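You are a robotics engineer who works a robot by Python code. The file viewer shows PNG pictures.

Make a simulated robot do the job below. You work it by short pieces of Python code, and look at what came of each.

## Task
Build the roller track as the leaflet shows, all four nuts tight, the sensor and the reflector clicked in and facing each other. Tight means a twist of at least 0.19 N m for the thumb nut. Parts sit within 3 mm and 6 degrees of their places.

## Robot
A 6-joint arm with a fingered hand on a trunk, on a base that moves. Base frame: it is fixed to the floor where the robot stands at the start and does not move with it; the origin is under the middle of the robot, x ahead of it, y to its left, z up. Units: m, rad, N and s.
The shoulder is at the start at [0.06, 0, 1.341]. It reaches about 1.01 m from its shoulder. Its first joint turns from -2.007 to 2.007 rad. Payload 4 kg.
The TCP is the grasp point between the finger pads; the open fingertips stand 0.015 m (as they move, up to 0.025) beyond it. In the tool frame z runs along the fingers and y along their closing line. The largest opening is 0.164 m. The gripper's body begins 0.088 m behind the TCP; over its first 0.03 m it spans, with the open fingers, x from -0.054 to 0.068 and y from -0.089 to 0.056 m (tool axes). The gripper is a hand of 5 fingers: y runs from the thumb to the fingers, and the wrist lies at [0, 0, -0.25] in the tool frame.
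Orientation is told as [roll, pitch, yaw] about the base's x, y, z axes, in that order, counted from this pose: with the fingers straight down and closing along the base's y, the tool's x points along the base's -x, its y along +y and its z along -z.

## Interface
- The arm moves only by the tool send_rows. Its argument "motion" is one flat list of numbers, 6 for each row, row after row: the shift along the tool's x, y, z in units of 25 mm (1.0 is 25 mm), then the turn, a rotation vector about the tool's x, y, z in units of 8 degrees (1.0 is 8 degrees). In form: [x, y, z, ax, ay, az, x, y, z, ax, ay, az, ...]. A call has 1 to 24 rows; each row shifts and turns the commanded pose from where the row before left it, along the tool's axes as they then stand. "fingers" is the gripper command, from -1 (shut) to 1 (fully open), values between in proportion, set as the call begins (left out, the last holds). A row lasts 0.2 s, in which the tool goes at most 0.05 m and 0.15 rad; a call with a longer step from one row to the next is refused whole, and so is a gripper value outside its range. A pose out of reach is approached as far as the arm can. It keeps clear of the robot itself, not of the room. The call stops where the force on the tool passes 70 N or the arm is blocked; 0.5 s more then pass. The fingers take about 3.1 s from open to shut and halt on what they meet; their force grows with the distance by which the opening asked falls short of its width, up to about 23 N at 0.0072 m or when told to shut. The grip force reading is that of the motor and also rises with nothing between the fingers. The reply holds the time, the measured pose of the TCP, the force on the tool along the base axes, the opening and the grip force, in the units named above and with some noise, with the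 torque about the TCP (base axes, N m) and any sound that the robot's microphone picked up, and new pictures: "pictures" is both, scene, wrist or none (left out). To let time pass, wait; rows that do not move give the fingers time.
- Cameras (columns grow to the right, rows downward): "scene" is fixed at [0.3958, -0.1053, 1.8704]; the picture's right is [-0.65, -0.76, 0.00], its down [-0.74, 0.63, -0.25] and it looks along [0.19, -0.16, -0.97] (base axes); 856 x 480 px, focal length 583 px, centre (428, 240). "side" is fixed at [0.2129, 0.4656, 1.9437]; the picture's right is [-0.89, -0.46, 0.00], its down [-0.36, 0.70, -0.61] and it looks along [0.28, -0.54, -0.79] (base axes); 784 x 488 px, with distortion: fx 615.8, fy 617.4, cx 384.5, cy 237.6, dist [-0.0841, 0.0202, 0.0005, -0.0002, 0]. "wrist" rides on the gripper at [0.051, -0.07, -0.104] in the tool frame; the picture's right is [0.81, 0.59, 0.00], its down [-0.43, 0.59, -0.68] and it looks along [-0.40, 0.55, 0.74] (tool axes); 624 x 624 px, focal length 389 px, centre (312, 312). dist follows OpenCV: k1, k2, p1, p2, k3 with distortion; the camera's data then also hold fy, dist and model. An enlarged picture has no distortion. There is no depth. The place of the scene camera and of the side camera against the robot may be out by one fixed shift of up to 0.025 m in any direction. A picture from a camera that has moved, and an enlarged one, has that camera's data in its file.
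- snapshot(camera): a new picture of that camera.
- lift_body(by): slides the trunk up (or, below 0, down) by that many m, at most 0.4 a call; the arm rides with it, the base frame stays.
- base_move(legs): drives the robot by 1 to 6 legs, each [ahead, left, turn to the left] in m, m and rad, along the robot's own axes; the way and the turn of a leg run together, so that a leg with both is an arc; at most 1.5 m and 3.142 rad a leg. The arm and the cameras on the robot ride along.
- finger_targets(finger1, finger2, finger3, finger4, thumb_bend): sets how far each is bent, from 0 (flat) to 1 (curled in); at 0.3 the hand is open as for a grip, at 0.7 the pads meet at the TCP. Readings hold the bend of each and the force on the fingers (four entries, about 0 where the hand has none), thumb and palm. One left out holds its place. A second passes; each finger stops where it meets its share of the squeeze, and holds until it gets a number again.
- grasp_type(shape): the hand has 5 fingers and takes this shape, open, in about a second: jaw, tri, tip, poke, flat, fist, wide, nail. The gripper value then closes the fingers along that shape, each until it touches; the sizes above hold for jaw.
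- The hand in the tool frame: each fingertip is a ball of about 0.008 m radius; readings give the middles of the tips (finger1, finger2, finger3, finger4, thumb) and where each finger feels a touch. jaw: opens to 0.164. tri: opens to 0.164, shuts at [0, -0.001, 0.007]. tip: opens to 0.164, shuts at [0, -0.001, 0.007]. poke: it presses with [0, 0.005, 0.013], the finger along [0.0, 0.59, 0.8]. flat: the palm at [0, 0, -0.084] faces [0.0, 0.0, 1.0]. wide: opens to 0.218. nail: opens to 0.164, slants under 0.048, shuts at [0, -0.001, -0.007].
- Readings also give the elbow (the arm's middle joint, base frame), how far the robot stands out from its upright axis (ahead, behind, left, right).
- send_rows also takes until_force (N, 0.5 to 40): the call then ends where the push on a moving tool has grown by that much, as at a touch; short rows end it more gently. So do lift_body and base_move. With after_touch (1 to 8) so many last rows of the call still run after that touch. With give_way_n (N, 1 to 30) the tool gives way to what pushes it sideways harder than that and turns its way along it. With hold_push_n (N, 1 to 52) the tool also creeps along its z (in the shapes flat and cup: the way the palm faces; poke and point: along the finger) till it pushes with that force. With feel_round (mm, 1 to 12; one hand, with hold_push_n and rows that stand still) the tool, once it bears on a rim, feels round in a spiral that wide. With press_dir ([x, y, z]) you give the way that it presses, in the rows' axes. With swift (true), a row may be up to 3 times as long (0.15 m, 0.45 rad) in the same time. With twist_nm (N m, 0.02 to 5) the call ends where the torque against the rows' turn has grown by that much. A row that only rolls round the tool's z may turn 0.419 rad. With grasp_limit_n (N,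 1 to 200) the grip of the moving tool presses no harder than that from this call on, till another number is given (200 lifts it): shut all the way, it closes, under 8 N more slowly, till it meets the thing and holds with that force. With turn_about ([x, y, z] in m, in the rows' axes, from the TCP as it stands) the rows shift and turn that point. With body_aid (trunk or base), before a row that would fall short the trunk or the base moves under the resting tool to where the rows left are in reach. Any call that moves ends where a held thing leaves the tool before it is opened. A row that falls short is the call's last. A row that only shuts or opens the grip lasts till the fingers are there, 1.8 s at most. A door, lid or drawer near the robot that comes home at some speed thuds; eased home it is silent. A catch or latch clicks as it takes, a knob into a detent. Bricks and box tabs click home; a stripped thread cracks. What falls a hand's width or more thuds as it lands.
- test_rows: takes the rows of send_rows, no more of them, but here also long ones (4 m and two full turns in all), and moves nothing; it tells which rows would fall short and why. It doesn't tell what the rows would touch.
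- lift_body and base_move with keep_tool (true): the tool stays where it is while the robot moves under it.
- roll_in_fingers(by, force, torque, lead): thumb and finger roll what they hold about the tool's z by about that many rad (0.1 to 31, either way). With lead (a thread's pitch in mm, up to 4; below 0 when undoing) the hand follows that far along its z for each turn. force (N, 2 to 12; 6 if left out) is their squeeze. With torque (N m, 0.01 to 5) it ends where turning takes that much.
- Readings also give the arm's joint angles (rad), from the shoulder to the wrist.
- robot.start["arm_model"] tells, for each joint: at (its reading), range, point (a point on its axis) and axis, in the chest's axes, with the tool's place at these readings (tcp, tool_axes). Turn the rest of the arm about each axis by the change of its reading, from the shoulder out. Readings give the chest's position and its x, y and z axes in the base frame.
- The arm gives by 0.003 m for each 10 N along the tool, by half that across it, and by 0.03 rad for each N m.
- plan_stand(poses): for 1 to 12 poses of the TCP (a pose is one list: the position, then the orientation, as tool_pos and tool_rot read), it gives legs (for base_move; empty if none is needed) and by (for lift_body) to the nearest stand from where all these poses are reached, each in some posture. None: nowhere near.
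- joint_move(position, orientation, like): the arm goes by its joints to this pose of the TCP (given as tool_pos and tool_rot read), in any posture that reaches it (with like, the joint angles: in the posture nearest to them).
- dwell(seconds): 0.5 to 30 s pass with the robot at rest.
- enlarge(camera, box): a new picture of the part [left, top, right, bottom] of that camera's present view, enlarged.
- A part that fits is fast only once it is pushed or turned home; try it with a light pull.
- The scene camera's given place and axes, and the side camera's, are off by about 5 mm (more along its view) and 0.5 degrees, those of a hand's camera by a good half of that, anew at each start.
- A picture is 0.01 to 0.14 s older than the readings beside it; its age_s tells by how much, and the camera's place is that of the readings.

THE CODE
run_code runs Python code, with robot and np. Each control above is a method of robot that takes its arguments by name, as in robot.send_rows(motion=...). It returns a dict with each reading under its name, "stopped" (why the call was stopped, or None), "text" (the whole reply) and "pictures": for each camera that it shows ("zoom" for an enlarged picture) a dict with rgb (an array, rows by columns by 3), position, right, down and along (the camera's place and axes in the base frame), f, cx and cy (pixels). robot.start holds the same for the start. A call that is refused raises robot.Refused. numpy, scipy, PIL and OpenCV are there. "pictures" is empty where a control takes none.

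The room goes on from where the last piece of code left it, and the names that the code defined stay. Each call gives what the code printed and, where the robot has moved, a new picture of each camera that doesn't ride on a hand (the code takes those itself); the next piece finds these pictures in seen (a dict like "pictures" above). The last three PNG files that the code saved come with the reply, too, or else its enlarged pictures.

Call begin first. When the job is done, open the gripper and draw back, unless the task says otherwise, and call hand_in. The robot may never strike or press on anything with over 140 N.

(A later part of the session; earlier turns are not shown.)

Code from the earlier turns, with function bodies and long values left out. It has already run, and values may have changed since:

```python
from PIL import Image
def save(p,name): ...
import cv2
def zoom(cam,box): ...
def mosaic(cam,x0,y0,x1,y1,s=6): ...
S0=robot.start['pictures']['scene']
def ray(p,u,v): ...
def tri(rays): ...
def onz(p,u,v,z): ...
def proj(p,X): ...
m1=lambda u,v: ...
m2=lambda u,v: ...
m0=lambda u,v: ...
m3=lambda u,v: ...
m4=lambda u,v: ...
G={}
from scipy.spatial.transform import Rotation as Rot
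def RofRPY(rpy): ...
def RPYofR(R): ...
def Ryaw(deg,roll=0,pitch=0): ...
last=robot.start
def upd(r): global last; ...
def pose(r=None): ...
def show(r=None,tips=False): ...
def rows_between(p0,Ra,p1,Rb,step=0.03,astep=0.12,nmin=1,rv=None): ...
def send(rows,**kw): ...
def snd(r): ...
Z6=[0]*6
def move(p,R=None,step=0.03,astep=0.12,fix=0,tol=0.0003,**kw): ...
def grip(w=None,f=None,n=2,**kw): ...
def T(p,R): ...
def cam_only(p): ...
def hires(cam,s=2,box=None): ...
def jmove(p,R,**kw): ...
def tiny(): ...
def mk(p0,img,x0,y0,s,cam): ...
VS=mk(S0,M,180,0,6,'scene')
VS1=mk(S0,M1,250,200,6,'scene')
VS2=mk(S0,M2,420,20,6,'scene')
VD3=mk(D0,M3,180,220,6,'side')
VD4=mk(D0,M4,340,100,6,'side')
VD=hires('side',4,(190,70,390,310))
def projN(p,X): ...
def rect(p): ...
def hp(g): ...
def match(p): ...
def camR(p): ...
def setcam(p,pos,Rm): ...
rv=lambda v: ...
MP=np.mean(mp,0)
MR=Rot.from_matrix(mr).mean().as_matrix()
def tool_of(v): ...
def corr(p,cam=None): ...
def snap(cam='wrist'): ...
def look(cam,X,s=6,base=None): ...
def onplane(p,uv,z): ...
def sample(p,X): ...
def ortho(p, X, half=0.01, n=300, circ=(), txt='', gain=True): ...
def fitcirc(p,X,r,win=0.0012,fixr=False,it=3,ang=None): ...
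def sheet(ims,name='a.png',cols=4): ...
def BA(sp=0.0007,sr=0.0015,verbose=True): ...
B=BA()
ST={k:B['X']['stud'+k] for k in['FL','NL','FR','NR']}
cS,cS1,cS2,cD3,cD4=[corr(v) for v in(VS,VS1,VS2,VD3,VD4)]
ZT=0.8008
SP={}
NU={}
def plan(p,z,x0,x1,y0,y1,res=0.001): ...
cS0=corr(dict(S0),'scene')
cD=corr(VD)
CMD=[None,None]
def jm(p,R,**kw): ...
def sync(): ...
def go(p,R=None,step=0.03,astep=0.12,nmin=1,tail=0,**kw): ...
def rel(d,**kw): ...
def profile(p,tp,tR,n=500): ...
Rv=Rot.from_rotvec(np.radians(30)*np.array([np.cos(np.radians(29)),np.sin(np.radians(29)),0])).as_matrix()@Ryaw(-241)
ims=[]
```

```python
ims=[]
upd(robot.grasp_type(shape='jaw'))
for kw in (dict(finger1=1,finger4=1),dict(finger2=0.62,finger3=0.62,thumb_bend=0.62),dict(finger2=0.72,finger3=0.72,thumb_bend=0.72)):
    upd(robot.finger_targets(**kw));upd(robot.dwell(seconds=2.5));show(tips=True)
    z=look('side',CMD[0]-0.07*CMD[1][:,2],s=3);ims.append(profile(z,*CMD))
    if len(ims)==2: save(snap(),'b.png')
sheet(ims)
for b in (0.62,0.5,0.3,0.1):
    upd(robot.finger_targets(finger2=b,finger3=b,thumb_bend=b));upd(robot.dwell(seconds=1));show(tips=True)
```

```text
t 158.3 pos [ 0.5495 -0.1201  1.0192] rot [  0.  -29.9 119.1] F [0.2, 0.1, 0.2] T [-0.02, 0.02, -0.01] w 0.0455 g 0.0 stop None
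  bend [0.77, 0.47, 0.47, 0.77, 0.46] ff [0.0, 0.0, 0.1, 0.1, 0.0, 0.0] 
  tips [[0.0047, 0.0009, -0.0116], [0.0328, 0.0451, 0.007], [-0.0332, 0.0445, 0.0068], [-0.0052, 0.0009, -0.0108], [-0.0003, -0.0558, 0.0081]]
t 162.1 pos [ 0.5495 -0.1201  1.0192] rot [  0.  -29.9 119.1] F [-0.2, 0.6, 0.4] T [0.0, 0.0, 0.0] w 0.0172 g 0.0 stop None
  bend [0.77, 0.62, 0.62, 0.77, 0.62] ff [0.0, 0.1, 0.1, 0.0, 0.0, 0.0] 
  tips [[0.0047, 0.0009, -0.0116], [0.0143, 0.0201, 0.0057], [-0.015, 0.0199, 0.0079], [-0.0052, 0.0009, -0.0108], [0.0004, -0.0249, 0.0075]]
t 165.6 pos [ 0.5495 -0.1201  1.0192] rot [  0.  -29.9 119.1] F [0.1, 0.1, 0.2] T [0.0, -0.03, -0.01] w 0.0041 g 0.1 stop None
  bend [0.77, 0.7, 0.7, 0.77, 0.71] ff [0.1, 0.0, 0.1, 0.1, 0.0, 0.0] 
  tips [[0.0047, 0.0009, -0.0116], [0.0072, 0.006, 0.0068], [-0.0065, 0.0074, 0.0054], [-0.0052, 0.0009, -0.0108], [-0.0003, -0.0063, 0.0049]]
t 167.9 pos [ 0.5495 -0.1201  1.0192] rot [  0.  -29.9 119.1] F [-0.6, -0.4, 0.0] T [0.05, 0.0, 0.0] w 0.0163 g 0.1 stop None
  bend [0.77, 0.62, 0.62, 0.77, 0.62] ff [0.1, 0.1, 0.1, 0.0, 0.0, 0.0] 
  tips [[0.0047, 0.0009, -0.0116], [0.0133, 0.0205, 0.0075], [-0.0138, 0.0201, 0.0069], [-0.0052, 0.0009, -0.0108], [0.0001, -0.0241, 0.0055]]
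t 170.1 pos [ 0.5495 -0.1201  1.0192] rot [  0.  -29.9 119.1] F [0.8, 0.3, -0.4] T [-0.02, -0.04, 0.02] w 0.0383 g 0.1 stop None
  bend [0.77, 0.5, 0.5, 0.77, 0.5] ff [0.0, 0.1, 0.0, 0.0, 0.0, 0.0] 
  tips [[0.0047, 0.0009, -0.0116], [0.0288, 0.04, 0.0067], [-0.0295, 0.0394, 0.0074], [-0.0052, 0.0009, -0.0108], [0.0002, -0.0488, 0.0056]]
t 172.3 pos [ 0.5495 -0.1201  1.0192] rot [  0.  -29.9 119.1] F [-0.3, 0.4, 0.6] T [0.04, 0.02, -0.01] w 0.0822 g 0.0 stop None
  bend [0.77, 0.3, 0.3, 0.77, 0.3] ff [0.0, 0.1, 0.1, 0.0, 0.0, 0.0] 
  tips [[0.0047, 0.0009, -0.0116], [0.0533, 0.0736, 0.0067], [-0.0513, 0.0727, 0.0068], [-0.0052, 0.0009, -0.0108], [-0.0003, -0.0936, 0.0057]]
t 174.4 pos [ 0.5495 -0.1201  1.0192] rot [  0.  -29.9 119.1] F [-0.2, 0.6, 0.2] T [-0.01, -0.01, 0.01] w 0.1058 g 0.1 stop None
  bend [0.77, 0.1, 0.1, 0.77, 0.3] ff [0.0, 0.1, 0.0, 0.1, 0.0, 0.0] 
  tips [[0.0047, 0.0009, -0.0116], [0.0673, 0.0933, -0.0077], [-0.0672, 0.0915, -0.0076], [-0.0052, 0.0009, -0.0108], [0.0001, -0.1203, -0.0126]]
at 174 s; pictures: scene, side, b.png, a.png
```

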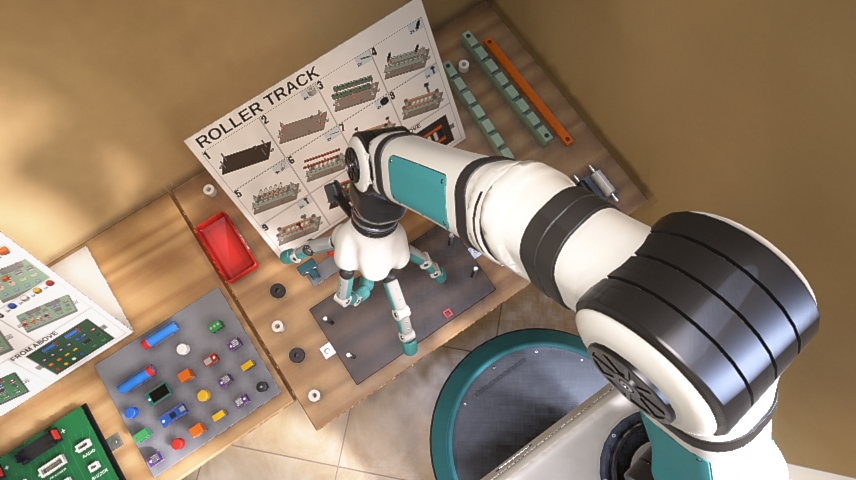

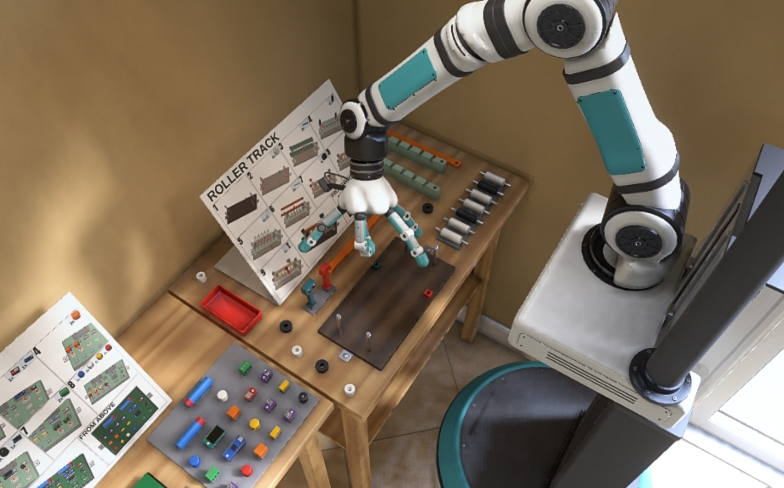

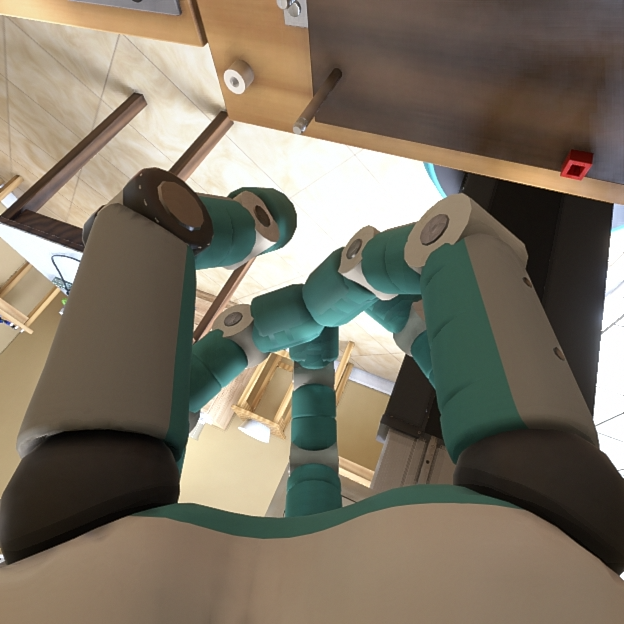

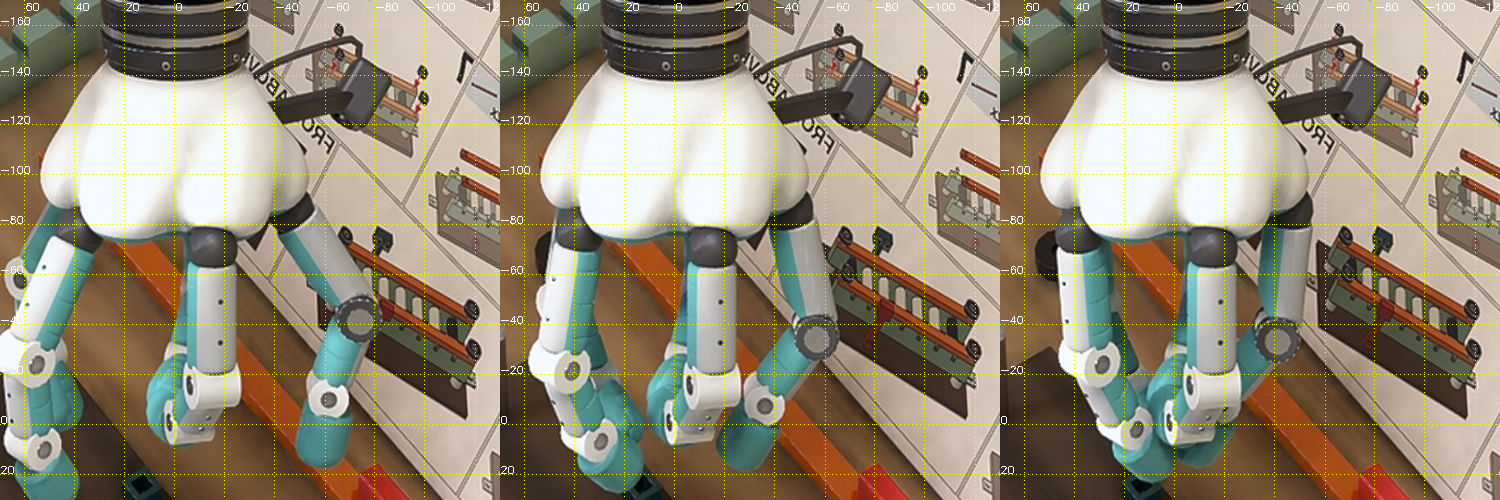

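```python
upd(robot.grasp_type(shape='jaw'));grip(w=0.034)
go([0.55,-0.12,1.02],Ryaw(-200),astep=0.14);go([0.55,-0.15,1.0],Ryaw(-96),astep=0.14);show(tips=True);print(last['joint angles'])
ZR=0.8358;ZS=0.8095
H={}
for n,c,u,z in(('rA_n',cS2,(598,914),ZR),('rA_f',cS2,(168,274),ZR),('rB_n',cS2,(760,692),ZR),('rB_f',cS2,(290,95),ZR),('sB_n',cS2,(885,714),ZS),('sB_f',cS2,(418,130),ZS),('sA_r',cS2,(282,848),ZS),('sA_l',cS1,(620,202),ZS)):
    X=onplane(c,np.array(u)+0.5,z);a=fitcirc(c,X,0.0047,0.001);H[n]=a[0];print(n,a)
for a,b_ in(('rA_n','rA_f'),('rB_n','rB_f'),('sB_n','sB_f'),('sA_r','sA_l')):
    d=H[b_]-H[a];print(a,np.linalg.norm(d),np.degrees(np.arctan2(d[1],d[0])))
d=ST['FL']-ST['FR']+ST['NL']-ST['NR'];print('plate',np.degrees(np.arctan2(d[1],d[0])))
def strip_view(p,a,b_,z,w=0.015,res=0.0002,ext=0.015):
    u=(b_-a);L=np.linalg.norm(u);u=u/L;v=np.array([-u[1],u[0],0])
    S,T_=np.meshgrid(np.arange(-ext,L+ext,res),np.arange(w,-w,-res))
    X=a+S[...,None]*u+T_[...,None]*v;X[...,2]=z
    im=sample(p,X).copy()
    for s in np.arange(0,L+ext,0.01): im[:6,int((s+ext)/res)]=255
    im[im.shape[0]//2,::6]=(0,255,0)
    return im
i1=strip_view(cS2,H['rB_n'],H['rB_f'],ZR);i2=strip_view(cS2,H['sB_n'],H['sB_f'],ZS)
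# side face of rail B
u=H['rB_f']-H['rB_n'];u/=np.linalg.norm(u);v=np.array([-u[1],u[0],0])
S,T_=np.meshgrid(np.arange(-0.015,0.275,0.0002),np.arange(0.004,-0.04,-0.0002))
i3=sample(cD4,H['rB_n']+S[...,None]*u+0.008*v+T_[...,None]*np.array([0,0,1.])).copy()
for t in np.arange(0,0.04,0.005): i3[int((0.004+t)/0.0002),::6]=(255,255,0)
w=min(i.shape[1] for i in(i1,i2,i3));Image.fromarray(np.vstack([i[:,:w] for i in(i1,i2,i3)])).save('a.png')
for n,a,b_ in(('trayFR',(258,1270),(228,394)),('trayFL',(96,1367),(114,500))): print(n,tri([ray(cS,*a),ray(cD3,*b_)]))
print('sheet corner',onplane(cD3,(196,282),0.802))
print('TL',tri([ray(cS,23,846),ray(cD,32,502)]))
```

```text
t 184.0 pos [ 0.5497 -0.1505  1.0003] rot [ -0.2  -0.1 -95.6] F [-0.9, 0.5, 0.1] T [0.0, 0.01, -0.05] w 0.0343 g 0.0 stop None
  bend [0.62, 0.62, 0.62, 0.62, 0.62] ff [0.1, 0.0, 0.1, 0.1, 0.1, 0.0] 
  tips [[0.0229, -0.0079, 0.0059], [0.0149, 0.019, 0.0072], [-0.0141, 0.0204, 0.0059], [-0.0226, -0.0074, 0.0062], [0.0009, -0.0254, 0.0056]]
[-0.333, 0.319, 0.0, 2.154, 0.002, 0.674, 0.33]
rA_n (array([ 0.5697, -0.4826,  0.8358]), np.float64(0.004657950160714611), np.float64(1.0))
rA_f (array([ 0.8215, -0.5261,  0.8358]), np.float64(0.00463814030328321), np.float64(1.0))
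rB_n (array([ 0.591 , -0.5712,  0.8358]), np.float64(0.004628982671106484), np.float64(1.0))
rB_f (array([ 0.8449, -0.5994,  0.8358]), np.float64(0.004598412808004154), np.float64(0.9444444444444444))
sB_n (array([ 0.5644, -0.6083,  0.8095]), np.float64(0.00463144554406416), np.float64(0.8222222222222222))
sB_f (array([ 0.8185, -0.6356,  0.8095]), np.float64(0.004624564454386693), np.float64(0.9333333333333333))
sA_r (array([ 0.6558, -0.4311,  0.8095]), np.float64(0.004811491690676143), np.float64(0.8555555555555555))
sA_l (array([ 0.6858, -0.1772,  0.8095]), np.float64(0.0047847382937803405), np.float64(0.9777777777777777))
rA_n 0.25549404635038275 -9.791503848110404
rB_n 0.2554593001542343 -6.334561296652128
sB_n 0.25562394066401006 -6.13011120204309
sA_r 0.2556301424850154 83.24860928358831
plate 83.66881218747528
trayFR (array([ 0.8716, -0.0202,  0.8207]), [0.00021223474847927178, 0.00021223474847938982])
trayFL (array([0.8781, 0.0353, 0.823 ]), [0.00035966633895697313, 0.00035966633895720244])
sheet corner [ 0.9236 -0.0635  0.802 ]
TL (array([ 0.8817, -0.0599,  1.0666]), [0.00034043621017878784, 0.0003404362101786864])
at 184 s; pictures: scene, side, a.png
```

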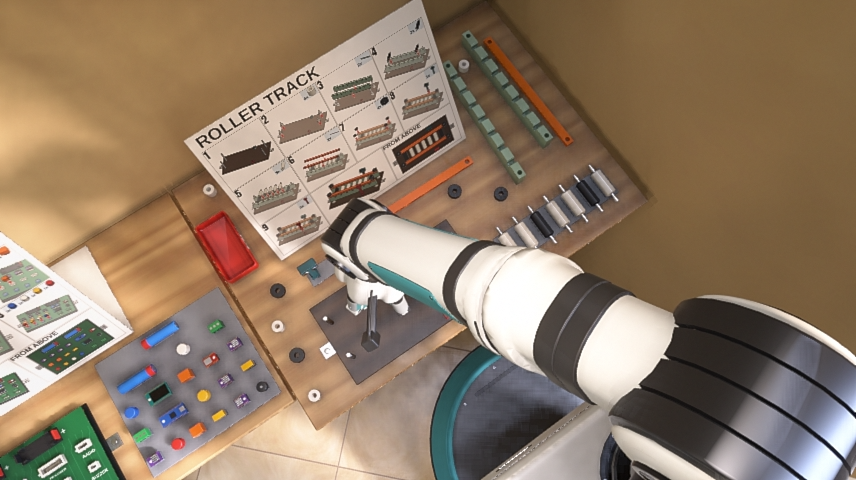

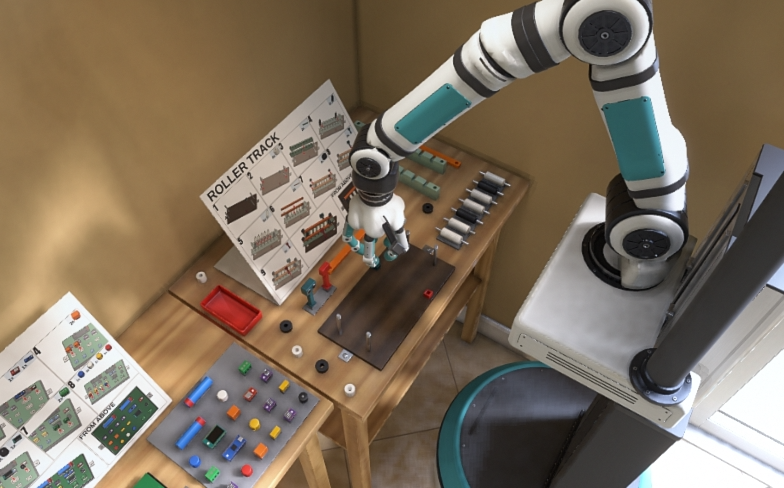

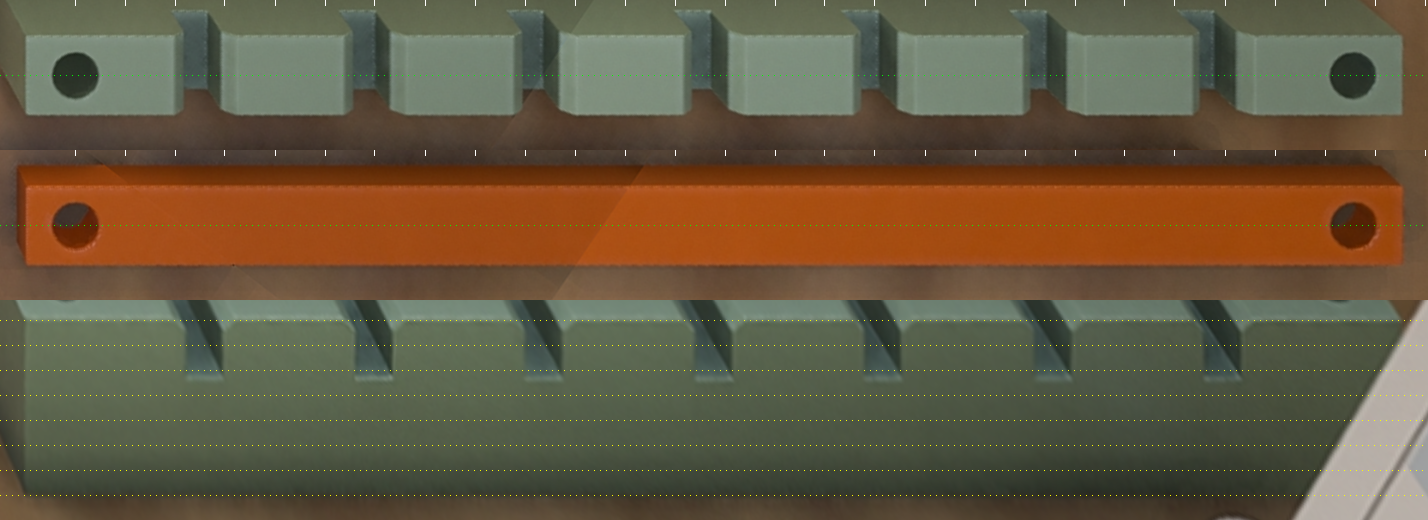

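```python
PA=np.radians(83.669-90)  # plate's short axis azimuth
PU=np.array([np.cos(PA),np.sin(PA),0]);PV=np.array([-np.sin(PA),np.cos(PA),0]);UP=np.array([0,0,1.])
PC=np.mean(list(ST.values()),0);PC[2]=0;ZP=0.8106;ZST=0.8805
def PL(u,v,z): return PC+u*PU+v*PV+z*UP
def toPL(X): X=np.asarray(X)-PC;return np.array([X@PU,X@PV,X[2]])
print(PC,{k:toPL(v) for k,v in ST.items()})
# rollers: axle ends
rn=[(627,1467),(721,1402),(815,1337),(909,1273),(1004,1208),(1094,1146),(1185,1081)]
rf=[(461,1243),(556,1182),(650,1118),(742,1058),(836,994),(925,935),(1015,874)]
for a,b_ in(((627,1467),(767,862)),((461,1243),(575,767)),((1185,1081),(1023,514)),((1015,874),(840,432))): print(tri([ray(cS2,a[0]+.5,a[1]+.5),ray(cD4,b_[0]+.5,b_[1]+.5)]))
for n,a,b_ in(('sens',(340,387),(767,380)),('refl',(500,288),(864,277)),('sockT',(934,312),(1179,263)),('sockR',(1186,679),(1490,431))):
    x,e=tri([ray(cS1,a[0]+.5,a[1]+.5),ray(cD3,b_[0]+.5,b_[1]+.5)]);G[n]=x;print(n,x,toPL(x),e)
def Rz(a): return rv([0,0,a])
def box(c,half,R): return ('box',np.array(c,float),np.array(half,float),R)
def bar(a,b_,hw,z0,z1,ext=0.010):
    d=(b_-a)[:2];c=(a+b_)/2
    return box([c[0],c[1],(z0+z1)/2],[np.linalg.norm(d)/2+ext,hw,(z1-z0)/2],Rz(np.arctan2(d[1],d[0])))
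def cyl(c,r,z0,z1): return ('cyl',np.array([c[0],c[1],(z0+z1)/2]),r,(z1-z0)/2)
def sdf(o,X):
    if o[0]=='box':
        q=np.abs((X-o[1])@o[3])-o[2]
    elif o[0]=='cyl':
        d=X-o[1];q=np.stack([np.hypot(d[:,0],d[:,1])-o[2],abs(d[:,2])-o[3]],1)
    else: return (X-o[1])@o[2]
    return np.linalg.norm(np.maximum(q,0),axis=1)+np.minimum(q.max(1),0)
BL=np.array([0.7335,-0.0461,0.802]);BR=np.array([0.6954,-0.4648,0.802]);TL=np.array([0.8817,-0.0599,1.0666])
e1=(BR-BL)/np.linalg.norm(BR-BL);e2=(TL-BL)/np.linalg.norm(TL-BL);e2-=e1*(e1@e2);e2/=np.linalg.norm(e2)
E={'table':('half',np.array([0,0,ZT]),UP),
'leaf':box((BR+TL)/2,[np.linalg.norm(BR-BL)/2,np.linalg.norm(TL-BL)/2,0.002],np.stack([e1,e2,np.cross(e1,e2)],1)),
'wallR':('half',np.array([0.378,-0.645,0]),np.array([0.113,0.9936,0])),
'wallB':('half',np.array([0.977,0.0,0]),np.array([-0.9936,0.113,0])),
'tray':box([0.8155,0.0145,0.812],[0.066,0.032,0.012],Rz(-0.105)),
'plate':box(PL(0,0,0.8056),[0.08,0.15,0.005],Rz(PA)),
'railA':bar(H['rA_n'],H['rA_f'],0.008,ZT,ZR),'railB':bar(H['rB_n'],H['rB_f'],0.008,ZT,ZR),
'stripA':bar(H['sA_r'],H['sA_l'],0.008,ZT,ZS),'stripB':bar(H['sB_n'],H['sB_f'],0.008,ZT,ZS),
'sens':box([G['sens'][0],G['sens'][1],0.845],[0.011,0.017,0.045],Rz(PA)),'refl':box([G['refl'][0],G['refl'][1],0.845],[0.009,0.014,0.045],Rz(PA)),
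'other':box([0.66,0.25,0.815],[0.12,0.16,0.016],Rz(-0.09)),
'sockT':box([G['sockT'][0],G['sockT'][1],0.817],[0.008,0.008,0.006],Rz(PA)),'sockR':box([G['sockR'][0],G['sockR'][1],0.817],[0.008,0.008,0.006],Rz(PA)),
}
for k,v in ST.items(): E['stud'+k]=cyl(v,0.004,ZP,ZST)
for k,v in SP.items(): E[k]=cyl(v,0.010,ZT,ZT+0.016)
for k,v in NU.items(): E[k]=cyl(v,0.0135,ZT,ZT+0.0135)
RO={}
for i,(a,b_) in enumerate(zip(rn,rf)):
    a=onplane(cS2,np.array(a)+.5,0.8155);b_=onplane(cS2,np.array(b_)+.5,0.8155);RO[i+1]=(a,b_)
    E['rol%d'%(i+1)]=bar(a,b_,0.010,ZT,0.826,ext=-0.015);print(i+1,(a+b_)/2,np.linalg.norm(b_-a),np.degrees(np.arctan2(*(b_-a)[1::-1])))
KT=np.array([[6,41,-36,20,-11,6],[24.5,56,-37,38,-10,7],[56,74,-44,61,-12,7],[90,76,-45,86,-12,7],[102,79,-47,94,-17,1],[118,81.6,-49,103.5,-26,-11]])
FAZ=np.radians([-18,54,126,198,-90])
def chain(r):
    if r=='curl': return np.array([[46,-86],[52,-36],[25,-14],[5,-11]])/1e3
    if r=='out': r=118
    if isinstance(r,tuple): # nail
        r=r[0];return np.array([[46,-86],[r+42,-38],[r+20,-12],[r,-8]])/1e3
    k=[np.interp(r,KT[:,0],KT[:,i]) for i in range(1,6)]
    return np.array([[46,-86],[k[0],k[1]],[k[2],k[3]],[r,k[4]]])/1e3
def hand(rs):
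    P=[];Rr=[];N=[]
    for i,(r,a) in enumerate(zip(rs,FAZ)):
        c=chain(r)
        for j in range(3):
            for t in np.linspace(0,1,8)[1:]:
                q=c[j]*(1-t)+c[j+1]*t;P.append([q[0]*np.cos(a),q[0]*np.sin(a),q[1]]);Rr.append(0.0095 if j<2 else 0.0095-0.001*t);N.append('f%d.%d'%(i+1,j))
        for z,r_,rr in((-0.088,0.043,0.013),(-0.10,0.041,0.015),(-0.12,0.028,0.018)): P.append([r_*np.cos(a),r_*np.sin(a),z]);Rr.append(rr);N.append('palm')
    for z,rr in((-0.125,0.04),(-0.15,0.034),(-0.18,0.042),(-0.21,0.046),(-0.25,0.055)): P.append([0,0,z]);Rr.append(rr);N.append('wrist')
    P.append([0.056,-0.077,-0.116]);Rr.append(0.022);N.append('cam')
    return np.array(P),np.array(Rr),N
def clear(p,R,rs,skip=(),n=4,env=None):
    P,Rr,N=hand(rs) if isinstance(rs,list) else rs
    X=np.asarray(p)+P@R.T;o=[]
    for k,e in (env or E).items():
        if k in skip: continue
        d=sdf(e,X)-Rr;i=d.argmin();o.append((round(float(d[i])*1e3,1),k,N[i]))
    return sorted(o)[:n]
JAW=lambda w:[w*500+8]*5
TRI=lambda w:['out',w*500+8,w*500+8,'out',w*500+8]
for k in('sp1','sp2'): print(k,clear([*SP[k][:2],0.818],Ryaw(-96),JAW(0.034),skip=[k]))
for k in ST: print(k,clear([*ST[k][:2],0.828],Ryaw(-96),JAW(0.034),skip=['stud'+k]))
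tiny()
```

```text
[ 0.5329 -0.1686  0.    ] {'FL': array([0.036 , 0.1278, 0.8804]), 'NL': array([-0.036 ,  0.1277,  0.8805]), 'FR': array([ 0.036 , -0.1277,  0.8804]), 'NR': array([-0.036 , -0.1278,  0.8804])}
(array([ 0.4373, -0.3763,  0.816 ]), [9.134823896366684e-05, 9.134823896378913e-05])
(array([ 0.5218, -0.3856,  0.8152]), [0.0001695542992287829, 0.0001695542992291061])
(array([ 0.4142, -0.5923,  0.8138]), [0.00013231824835143276, 0.00013231824835126905])
(array([ 0.4975, -0.5989,  0.8164]), [3.8016543290891085e-06, 3.801654328990461e-06])
sens [ 0.6723 -0.0785  0.8889] [0.1286 0.1048 0.8889] [0.0004058531823267565, 0.0004058531823267156]
refl [ 0.6654 -0.1304  0.8886] [0.1274 0.0525 0.8886] [0.0005969116041538085, 0.0005969116041537322]
sockT [ 0.5937 -0.2269  0.8226] [ 0.0668 -0.0512  0.8226] [8.497215268623666e-05, 8.497215268600914e-05]
sockR [ 0.4607 -0.2118  0.8241] [-0.067  -0.051   0.8241] [8.339904418041782e-05, 8.33990441803784e-05]
1 [ 0.4796 -0.381   0.8155] 0.08508522369048271 -6.066837470611462
2 [ 0.4754 -0.4163  0.8155] 0.08427500428572146 -6.10606827371798
3 [ 0.4716 -0.4523  0.8155] 0.08441177813163545 -6.35765176439503
4 [ 0.4674 -0.4877  0.8155] 0.08410951367250287 -5.85742671079467
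5 [ 0.4634 -0.5244  0.8155] 0.08441973881481825 -5.933252720480755
6 [ 0.4595 -0.5593  0.8155] 0.08419236268473014 -5.71020710499527
7 [ 0.4559 -0.5954  0.8155] 0.08373011425515725 -5.341328906869474
sp1 [(1.7, 'table', 'f1.2'), (6.9, 'n2', 'f5.2'), (8.8, 'other', 'f1.1'), (9.1, 'n1', 'f3.2')]
sp2 [(1.7, 'table', 'f1.2'), (14.6, 'other', 'f2.1'), (26.1, 'n2', 'f3.1'), (26.6, 'plate', 'f4.1')]
FL [(1.9, 'plate', 'f2.2'), (2.3, 'studNL', 'f5.0'), (11.7, 'table', 'f1.2'), (26.3, 'sens', 'f3.0')]
NL [(1.9, 'plate', 'f2.2'), (11.7, 'table', 'f1.2'), (28.7, 'studFL', 'f3.0'), (39.3, 'sp2', 'f1.1')]
FR [(1.9, 'plate', 'f1.2'), (2.2, 'studNR', 'f5.0'), (11.7, 'table', 'f1.2'), (38.6, 'sockT', 'f2.1')]
NR [(1.9, 'plate', 'f1.2'), (11.7, 'table', 'f1.2'), (27.3, 'sockR', 'f1.1'), (28.6, 'studFR', 'f3.0')]
at 184 s; pictures: t.png
```

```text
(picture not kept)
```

```python
OFF=np.array([-0.0001,0.0005,-0.0002]) # true - commanded
def at(X,z): return np.array([X[0],X[1],z])-OFF
def tipr(): 
    t=np.array(last['fingertips']);return np.round(np.hypot(t[:,0],t[:,1])*1e3,1),np.round(t[:,2]*1e3,1)
def st(s=''):
    print(s,'pos',np.array(last['tool_pos']),'F',last.get('mean force',last['ft_force']),'w',last['width'],'g',last['grip_force'],'ff',last['finger forces'],'tips',*tipr())
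def small(p,n=400): 
    a=np.asarray(p['rgb']).astype(np.uint8);h,w=a.shape[:2];m=min(h,w);a=a[(h-m)//2:(h+m)//2,(w-m)//2:(w+m)//2]
    return cv2.resize(a,(n,n),interpolation=cv2.INTER_AREA)
go(at(SP['sp2'],0.96),Ryaw(-96));jm(at(SP['sp2'],0.87),Ryaw(-96));st()
r=go(at(SP['sp2'],0.818),step=0.01,until_force=4,tail=2);st()
z=look('wrist',SP['sp2'],s=3);c=fitcirc(z,SP['sp2'],0.0045);print(c,(c[0]-SP['sp2'])*1e3,'tool',z['tp'])
sheet([small(z,500),small(look('side',SP['sp2']),500)])
```

```text
pos [0.5048 0.0525 0.8707] F [0.7, 0.3, 0.2] w 0.0343 g 0.1 ff [0.0, 0.0, 0.0, 0.0, 0.0, 0.1] tips [24.2 24.1 24.8 23.8 25.4] [5.9 7.2 5.9 6.2 5.6]
 pos [0.5034 0.0534 0.8191] F [0.22, -0.35, -0.13] w 0.0343 g 0.0 ff [0.0, 0.0, 0.0, 0.1, 0.0, 0.0] tips [24.2 24.1 24.8 23.8 25.4] [5.9 7.2 5.9 6.2 5.6]
(array([0.5034, 0.0549, 0.8168]), np.float64(0.004736844141865266), np.float64(0.35555555555555557)) [-0.4425  0.6868  0.    ] tool [0.5037 0.0533 0.8184]
at 191 s; pictures: scene, side, a.png
```

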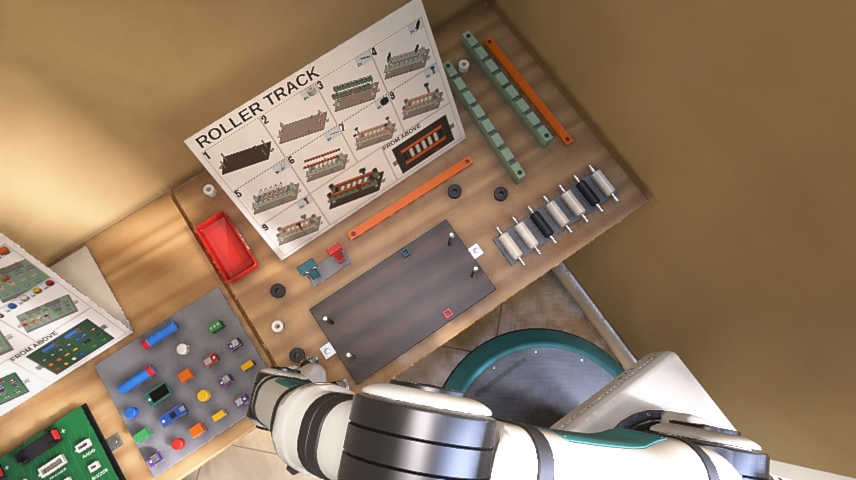

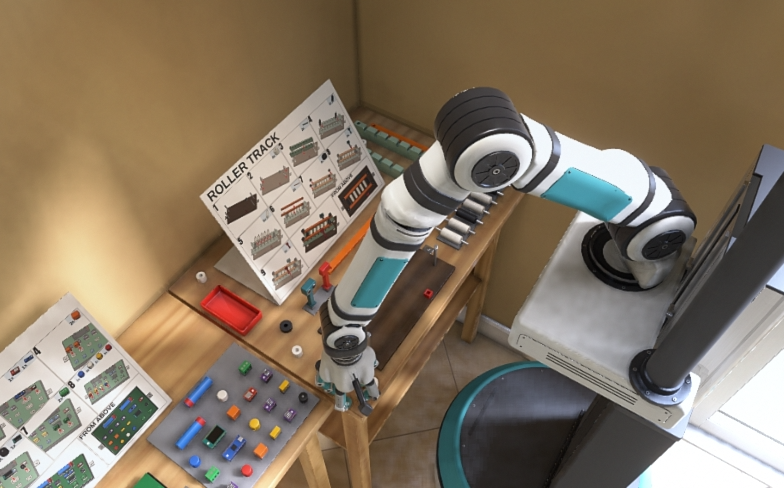

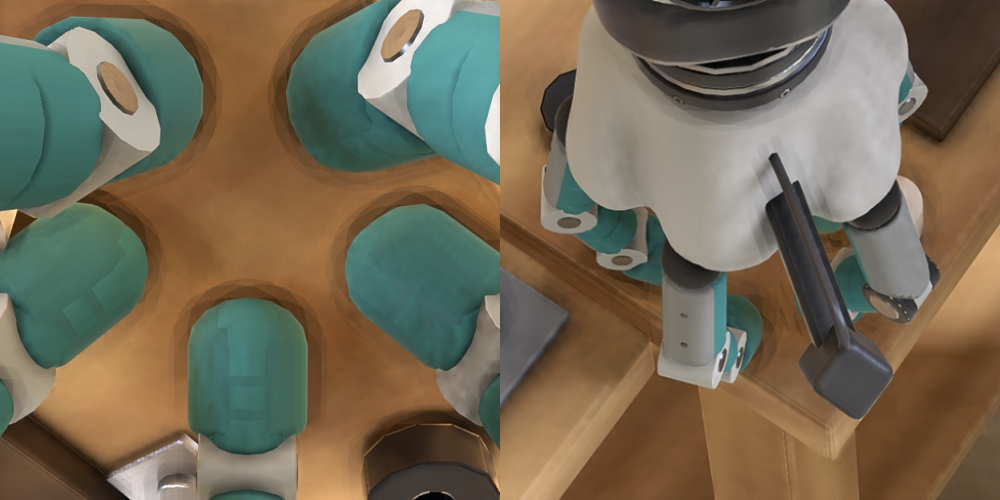

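```python
print(last['text'])
w=snap();save(w,'a.png')
save(zoom('scene',[240,300,420,420]),'b.png')
print(z['raw']['position'],z['f'],z['cx'],z['cy'],projN(z,SP['sp2']),SP)
```

```text
time_s: 190.5
tool_pos: [0.5034, 0.0534, 0.8191]
tool_rot: [-0.001, 0.002, -1.675]
ft_force: [-0.3, -0.1, 0.7]
mean force: [0.22, -0.35, -0.13]
wrist_torque: [0.01, -0.03, -0.01]
width: 0.0343
grip_force: 0.0
shape: jaw
bend: [0.62, 0.62, 0.62, 0.62, 0.62]
finger forces: [0.0, 0.0, 0.0, 0.1, 0.0, 0.0]
fingertips: [[0.0229, -0.0079, 0.0059], [0.0149, 0.019, 0.0072], [-0.0141, 0.0204, 0.0059], [-0.0226, -0.0074, 0.0062], [0.0009, -0.0254, 0.0056]]
joint angles: [-0.784, 0.836, 0.0, 1.915, 0.005, 0.387, 0.782]
elbow: [0.3544, -0.0683, 1.4297]
joints allow a turn about the tool's z of: [2.094, -3.84]
trunk travel left (down, up): [-0.749, 0.241]
robot x, y, heading: [0.0704, -0.2489, -0.098]
stands out: [0.46, 0.342, 0.414, 0.319]
chest position: [0.074, -0.2417, 1.2214]
chest axes: [[0.9949, -0.1007, -0.0011], [0.1007, 0.9949, -0.0023], [0.0014, 0.0022, 1.0]]
[0.439  0.1117 0.923 ] 1165.7 299.4 397.8 [312.0125 312.0116] {'sp1': array([0.6395, 0.0309, 0.8168]), 'sp2': array([0.5038, 0.0542, 0.8168]), 'sp3': array([ 0.9265, -0.0248,  0.8168]), 'sp4': array([ 0.8116, -0.5599,  0.8168])}
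at 191 s; pictures: a.png, b.png
```

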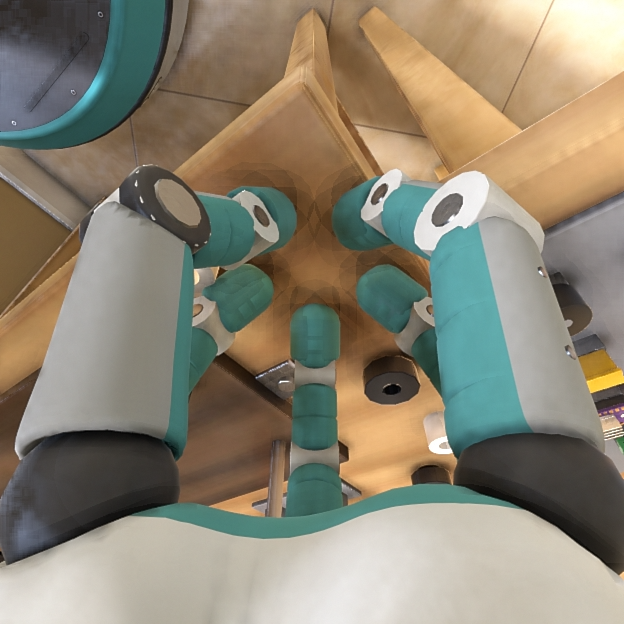

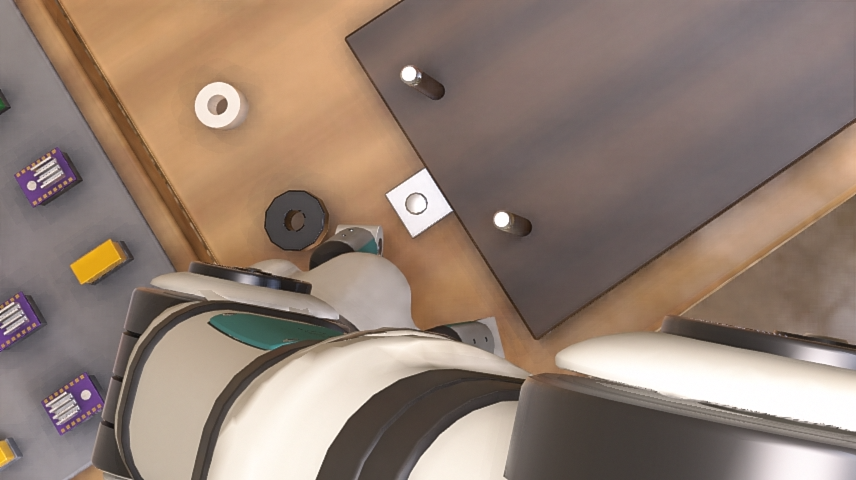

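```python
z=zoom('wrist',[150,230,254,334]);z['cam']='wrist';z=corr(z)
print(onplane(w,(198,278),0.8168))
r=rel([0,0,0.08],step=0.01);st()
sheet([small(z,500),small(snap(),500),small(look('side',SP['sp2'],s=4),500)])
```

```text
[0.4742 0.0248 0.8168]
 pos [0.5057 0.0544 0.9002] F [-0.4, 1.2, -0.3] w 0.0343 g 0.2 ff [0.0, 0.0, 0.1, 0.0, 0.0, 0.0] tips [24.2 24.1 24.8 23.8 25.4] [5.9 7.2 5.9 6.2 5.6]
at 192 s; pictures: scene, side, a.png
```

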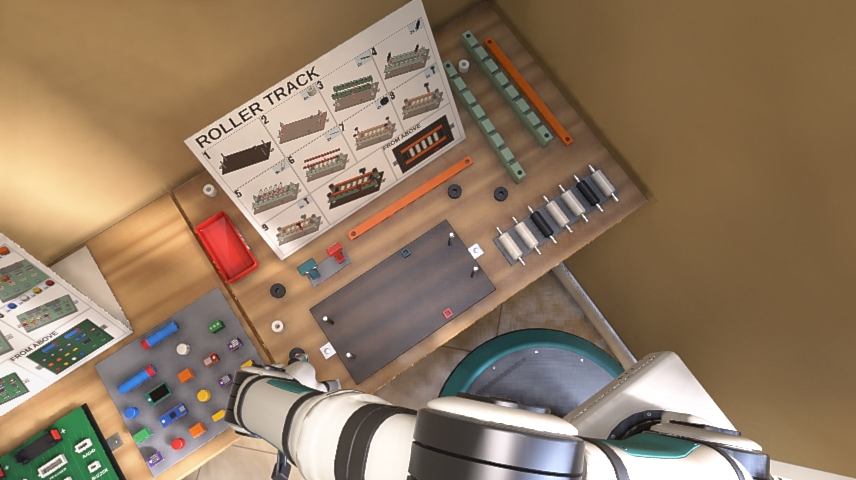

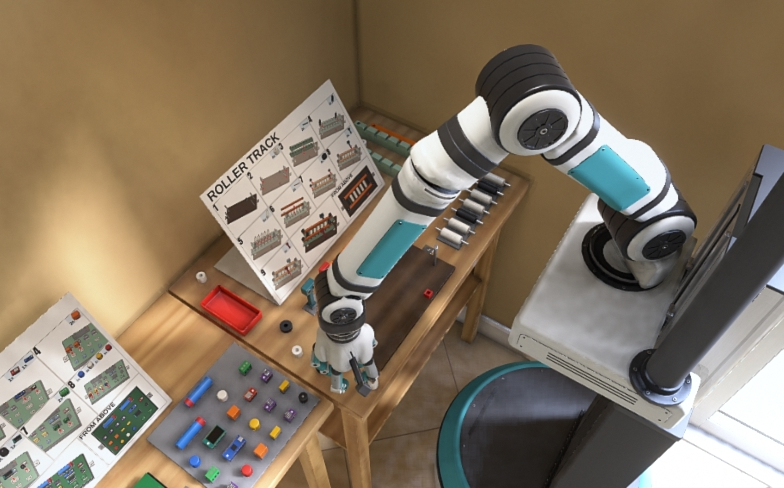

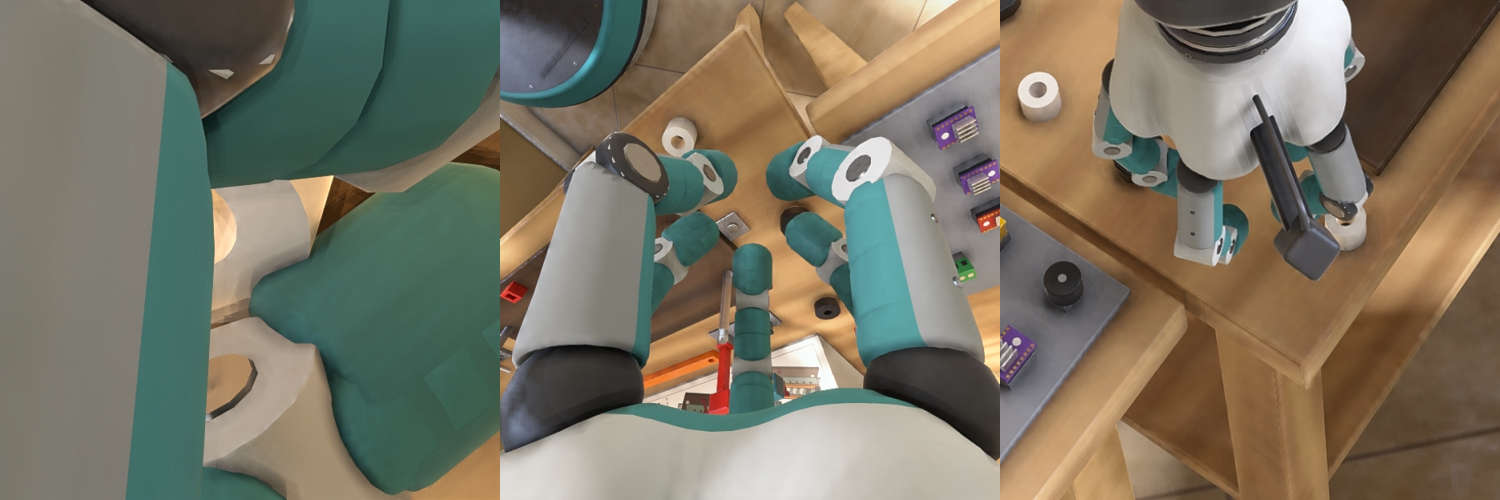

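```python
w=snap();X=onplane(w,(178*624/500,139*624/500),0.8168);print(X)
z=look('wrist',X,base=w);c=fitcirc(z,X,0.0045,0.002);c2=fitcirc(z,c[0],0.010,0.001);print(c,c2)
ims=[ortho(z,c[0],0.018,400,[0.0045,0.010])]
SP['sp2']=c[0];E['sp2']=cyl(c[0],0.010,ZT,ZT+0.016)
print(clear([*c[0][:2],0.818],Ryaw(-96),JAW(0.034),skip=['sp2']),clear([*c[0][:2],0.818],Ryaw(-114),JAW(0.034),skip=['sp2']),clear([*c[0][:2],0.818],Ryaw(-78),JAW(0.034),skip=['sp2']))
go(at(c[0],0.90),step=0.01);go(at(c[0],0.85),step=0.01,until_force=4,tail=2);st()
z=look('wrist',c[0],s=3);ims.append(ortho(z,c[0],0.018,400,[0.0045,0.010]));ims.append(small(z));sheet(ims)
```

```text
[0.4688 0.0228 0.8168]
(array([0.4703, 0.021 , 0.8168]), np.float64(0.004539316035415686), np.float64(1.0)) (array([0.4703, 0.021 , 0.8168]), np.float64(0.009888141727895691), np.float64(0.8222222222222222))
[(1.7, 'table', 'f1.2'), (4.4, 'plate', 'f4.2'), (7.5, 'studNL', 'f3.0'), (48.5, 'other', 'f2.0')] [(1.0, 'plate', 'f3.2'), (1.7, 'table', 'f1.2'), (2.7, 'studNL', 'f3.0'), (45.8, 'n2', 'f2.1')] [(-2.5, 'plate', 'f4.2'), (1.7, 'table', 'f1.2'), (23.8, 'studNL', 'f3.0'), (39.5, 'other', 'f2.0')]
 pos [0.4715 0.0213 0.8496] F [0.28, -0.01, -0.25] w 0.0343 g 0.0 ff [0.0, 0.1, 0.0, 0.0, 0.0, 0.0] tips [24.2 24.1 24.8 23.8 25.4] [5.9 7.2 5.9 6.2 5.6]
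at 196 s; pictures: scene, side, a.png
```

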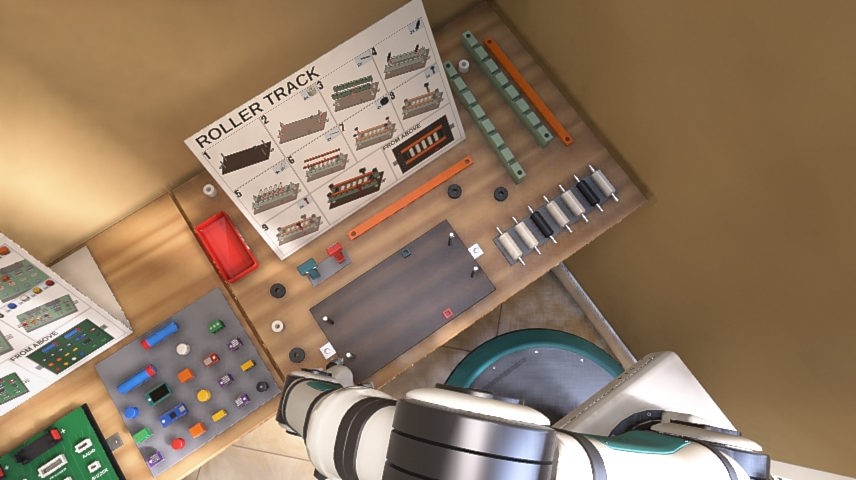

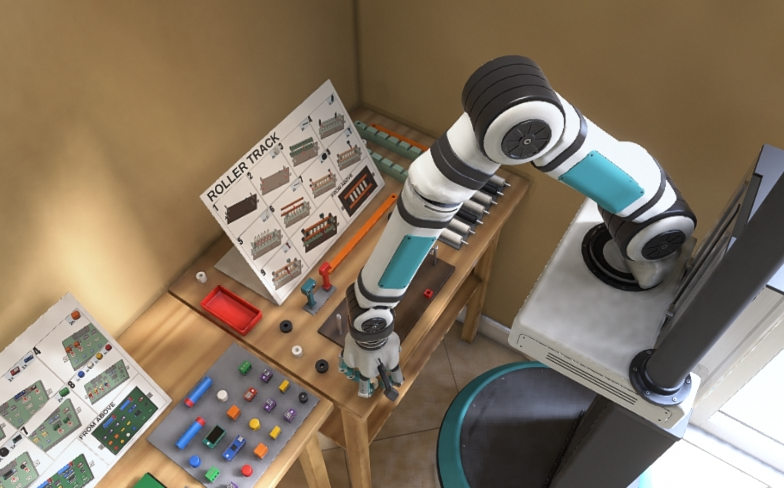

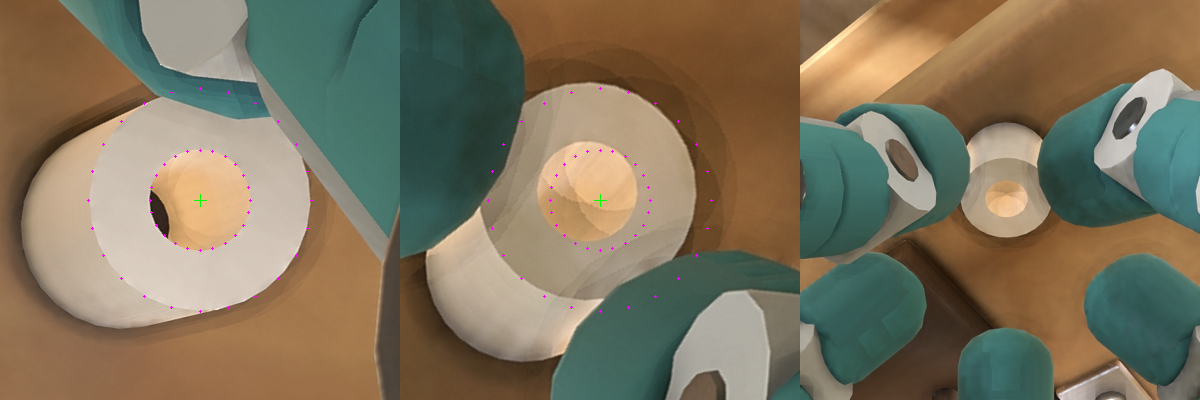

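```python
def intool(z,uv,zt):
    # point seen at uv, on the plane tool-z = zt, in tool coordinates
    o=MP+B['he'][:3];Rc=MR@rv(B['he'][3:])
    d=Rc@np.array([(uv[0]-z['cx'])/z['f'],(uv[1]-z['cy'])/z['f'],1]);return o+d*(zt-o[2])/d[2]
def toolcam(z):
    # camera expressed in a frame = tool frame flipped (x,-y,-z): z up
    Fm=np.diag([1.,-1,-1]);return setcam(z,Fm@(MP+B['he'][:3]),Fm@MR@rv(B['he'][3:]))
def cmdcam(z):
    # camera placed by the commanded pose
    tp=CMD[0]+OFF;tR=CMD[1];q=setcam(z,tp+tR@(MP+B['he'][:3]),tR@MR@rv(B['he'][3:]));q['tp']=tp;q['tR']=tR;return q
def wz(s=4,zt=0.005):
    u,v=projN(toolcam(dict(f=388.6,cx=312,cy=312)),[0,0,-zt]);w=624/s
    z=zoom('wrist',[float(u-w/2),float(v-w/2),float(u+w/2),float(v+w/2)]);z['cam']='wrist';return corr(z)
go(at(SP['sp2'],0.818)+[0.0003,0.0004,0],step=0.008,until_force=4,tail=2);st()
ims=[small(wz())]
grip(f=-1,grasp_limit_n=12,n=3);st()
ims.append(small(wz()))
rel([0,0,0.04],step=0.008,tail=2);st()
z=wz();ims.append(small(z));sheet(ims)
tc=toolcam(z);print(fitcirc(tc,[0,0,-0.0012],0.0045,0.002),fitcirc(tc,[0,0,-0.0012],0.010,0.002))
```

```text
pos [0.4718 0.0214 0.8205] F [0.54, -0.38, -0.02] w 0.0343 g 0.0 ff [0.0, 0.1, 0.1, 0.0, 0.1, 0.0] tips [24.2 24.1 24.8 23.8 25.4] [5.9 7.2 5.9 6.2 5.6]
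 pos [0.4719 0.0214 0.8205] F [-0.18, -0.09, 0.5] w 0.014 g 11.8 ff [11.1, 11.5, 12.0, 10.7, 12.5, 0.0] tips [15.  15.8 15.3 13.3 14.2] [6.  6.7 6.9 6.  5.4]
 pos [0.4709 0.0204 0.8578] F [-0.63, 0.13, 0.7] w 0.0141 g 12.7 ff [11.0, 11.7, 11.7, 10.7, 11.9, 0.1] tips [15.  15.8 15.3 13.3 14.2] [6.  6.7 6.9 6.  5.4]
(array([ 0.0014,  0.0002, -0.0012]), np.float64(0.0045019213739568974), np.float64(0.9777777777777777)) (array([ 0.0014,  0.0002, -0.0012]), np.float64(0.00982248782004876), np.float64(0.4888888888888889))
at 202 s; pictures: scene, side, a.png
```

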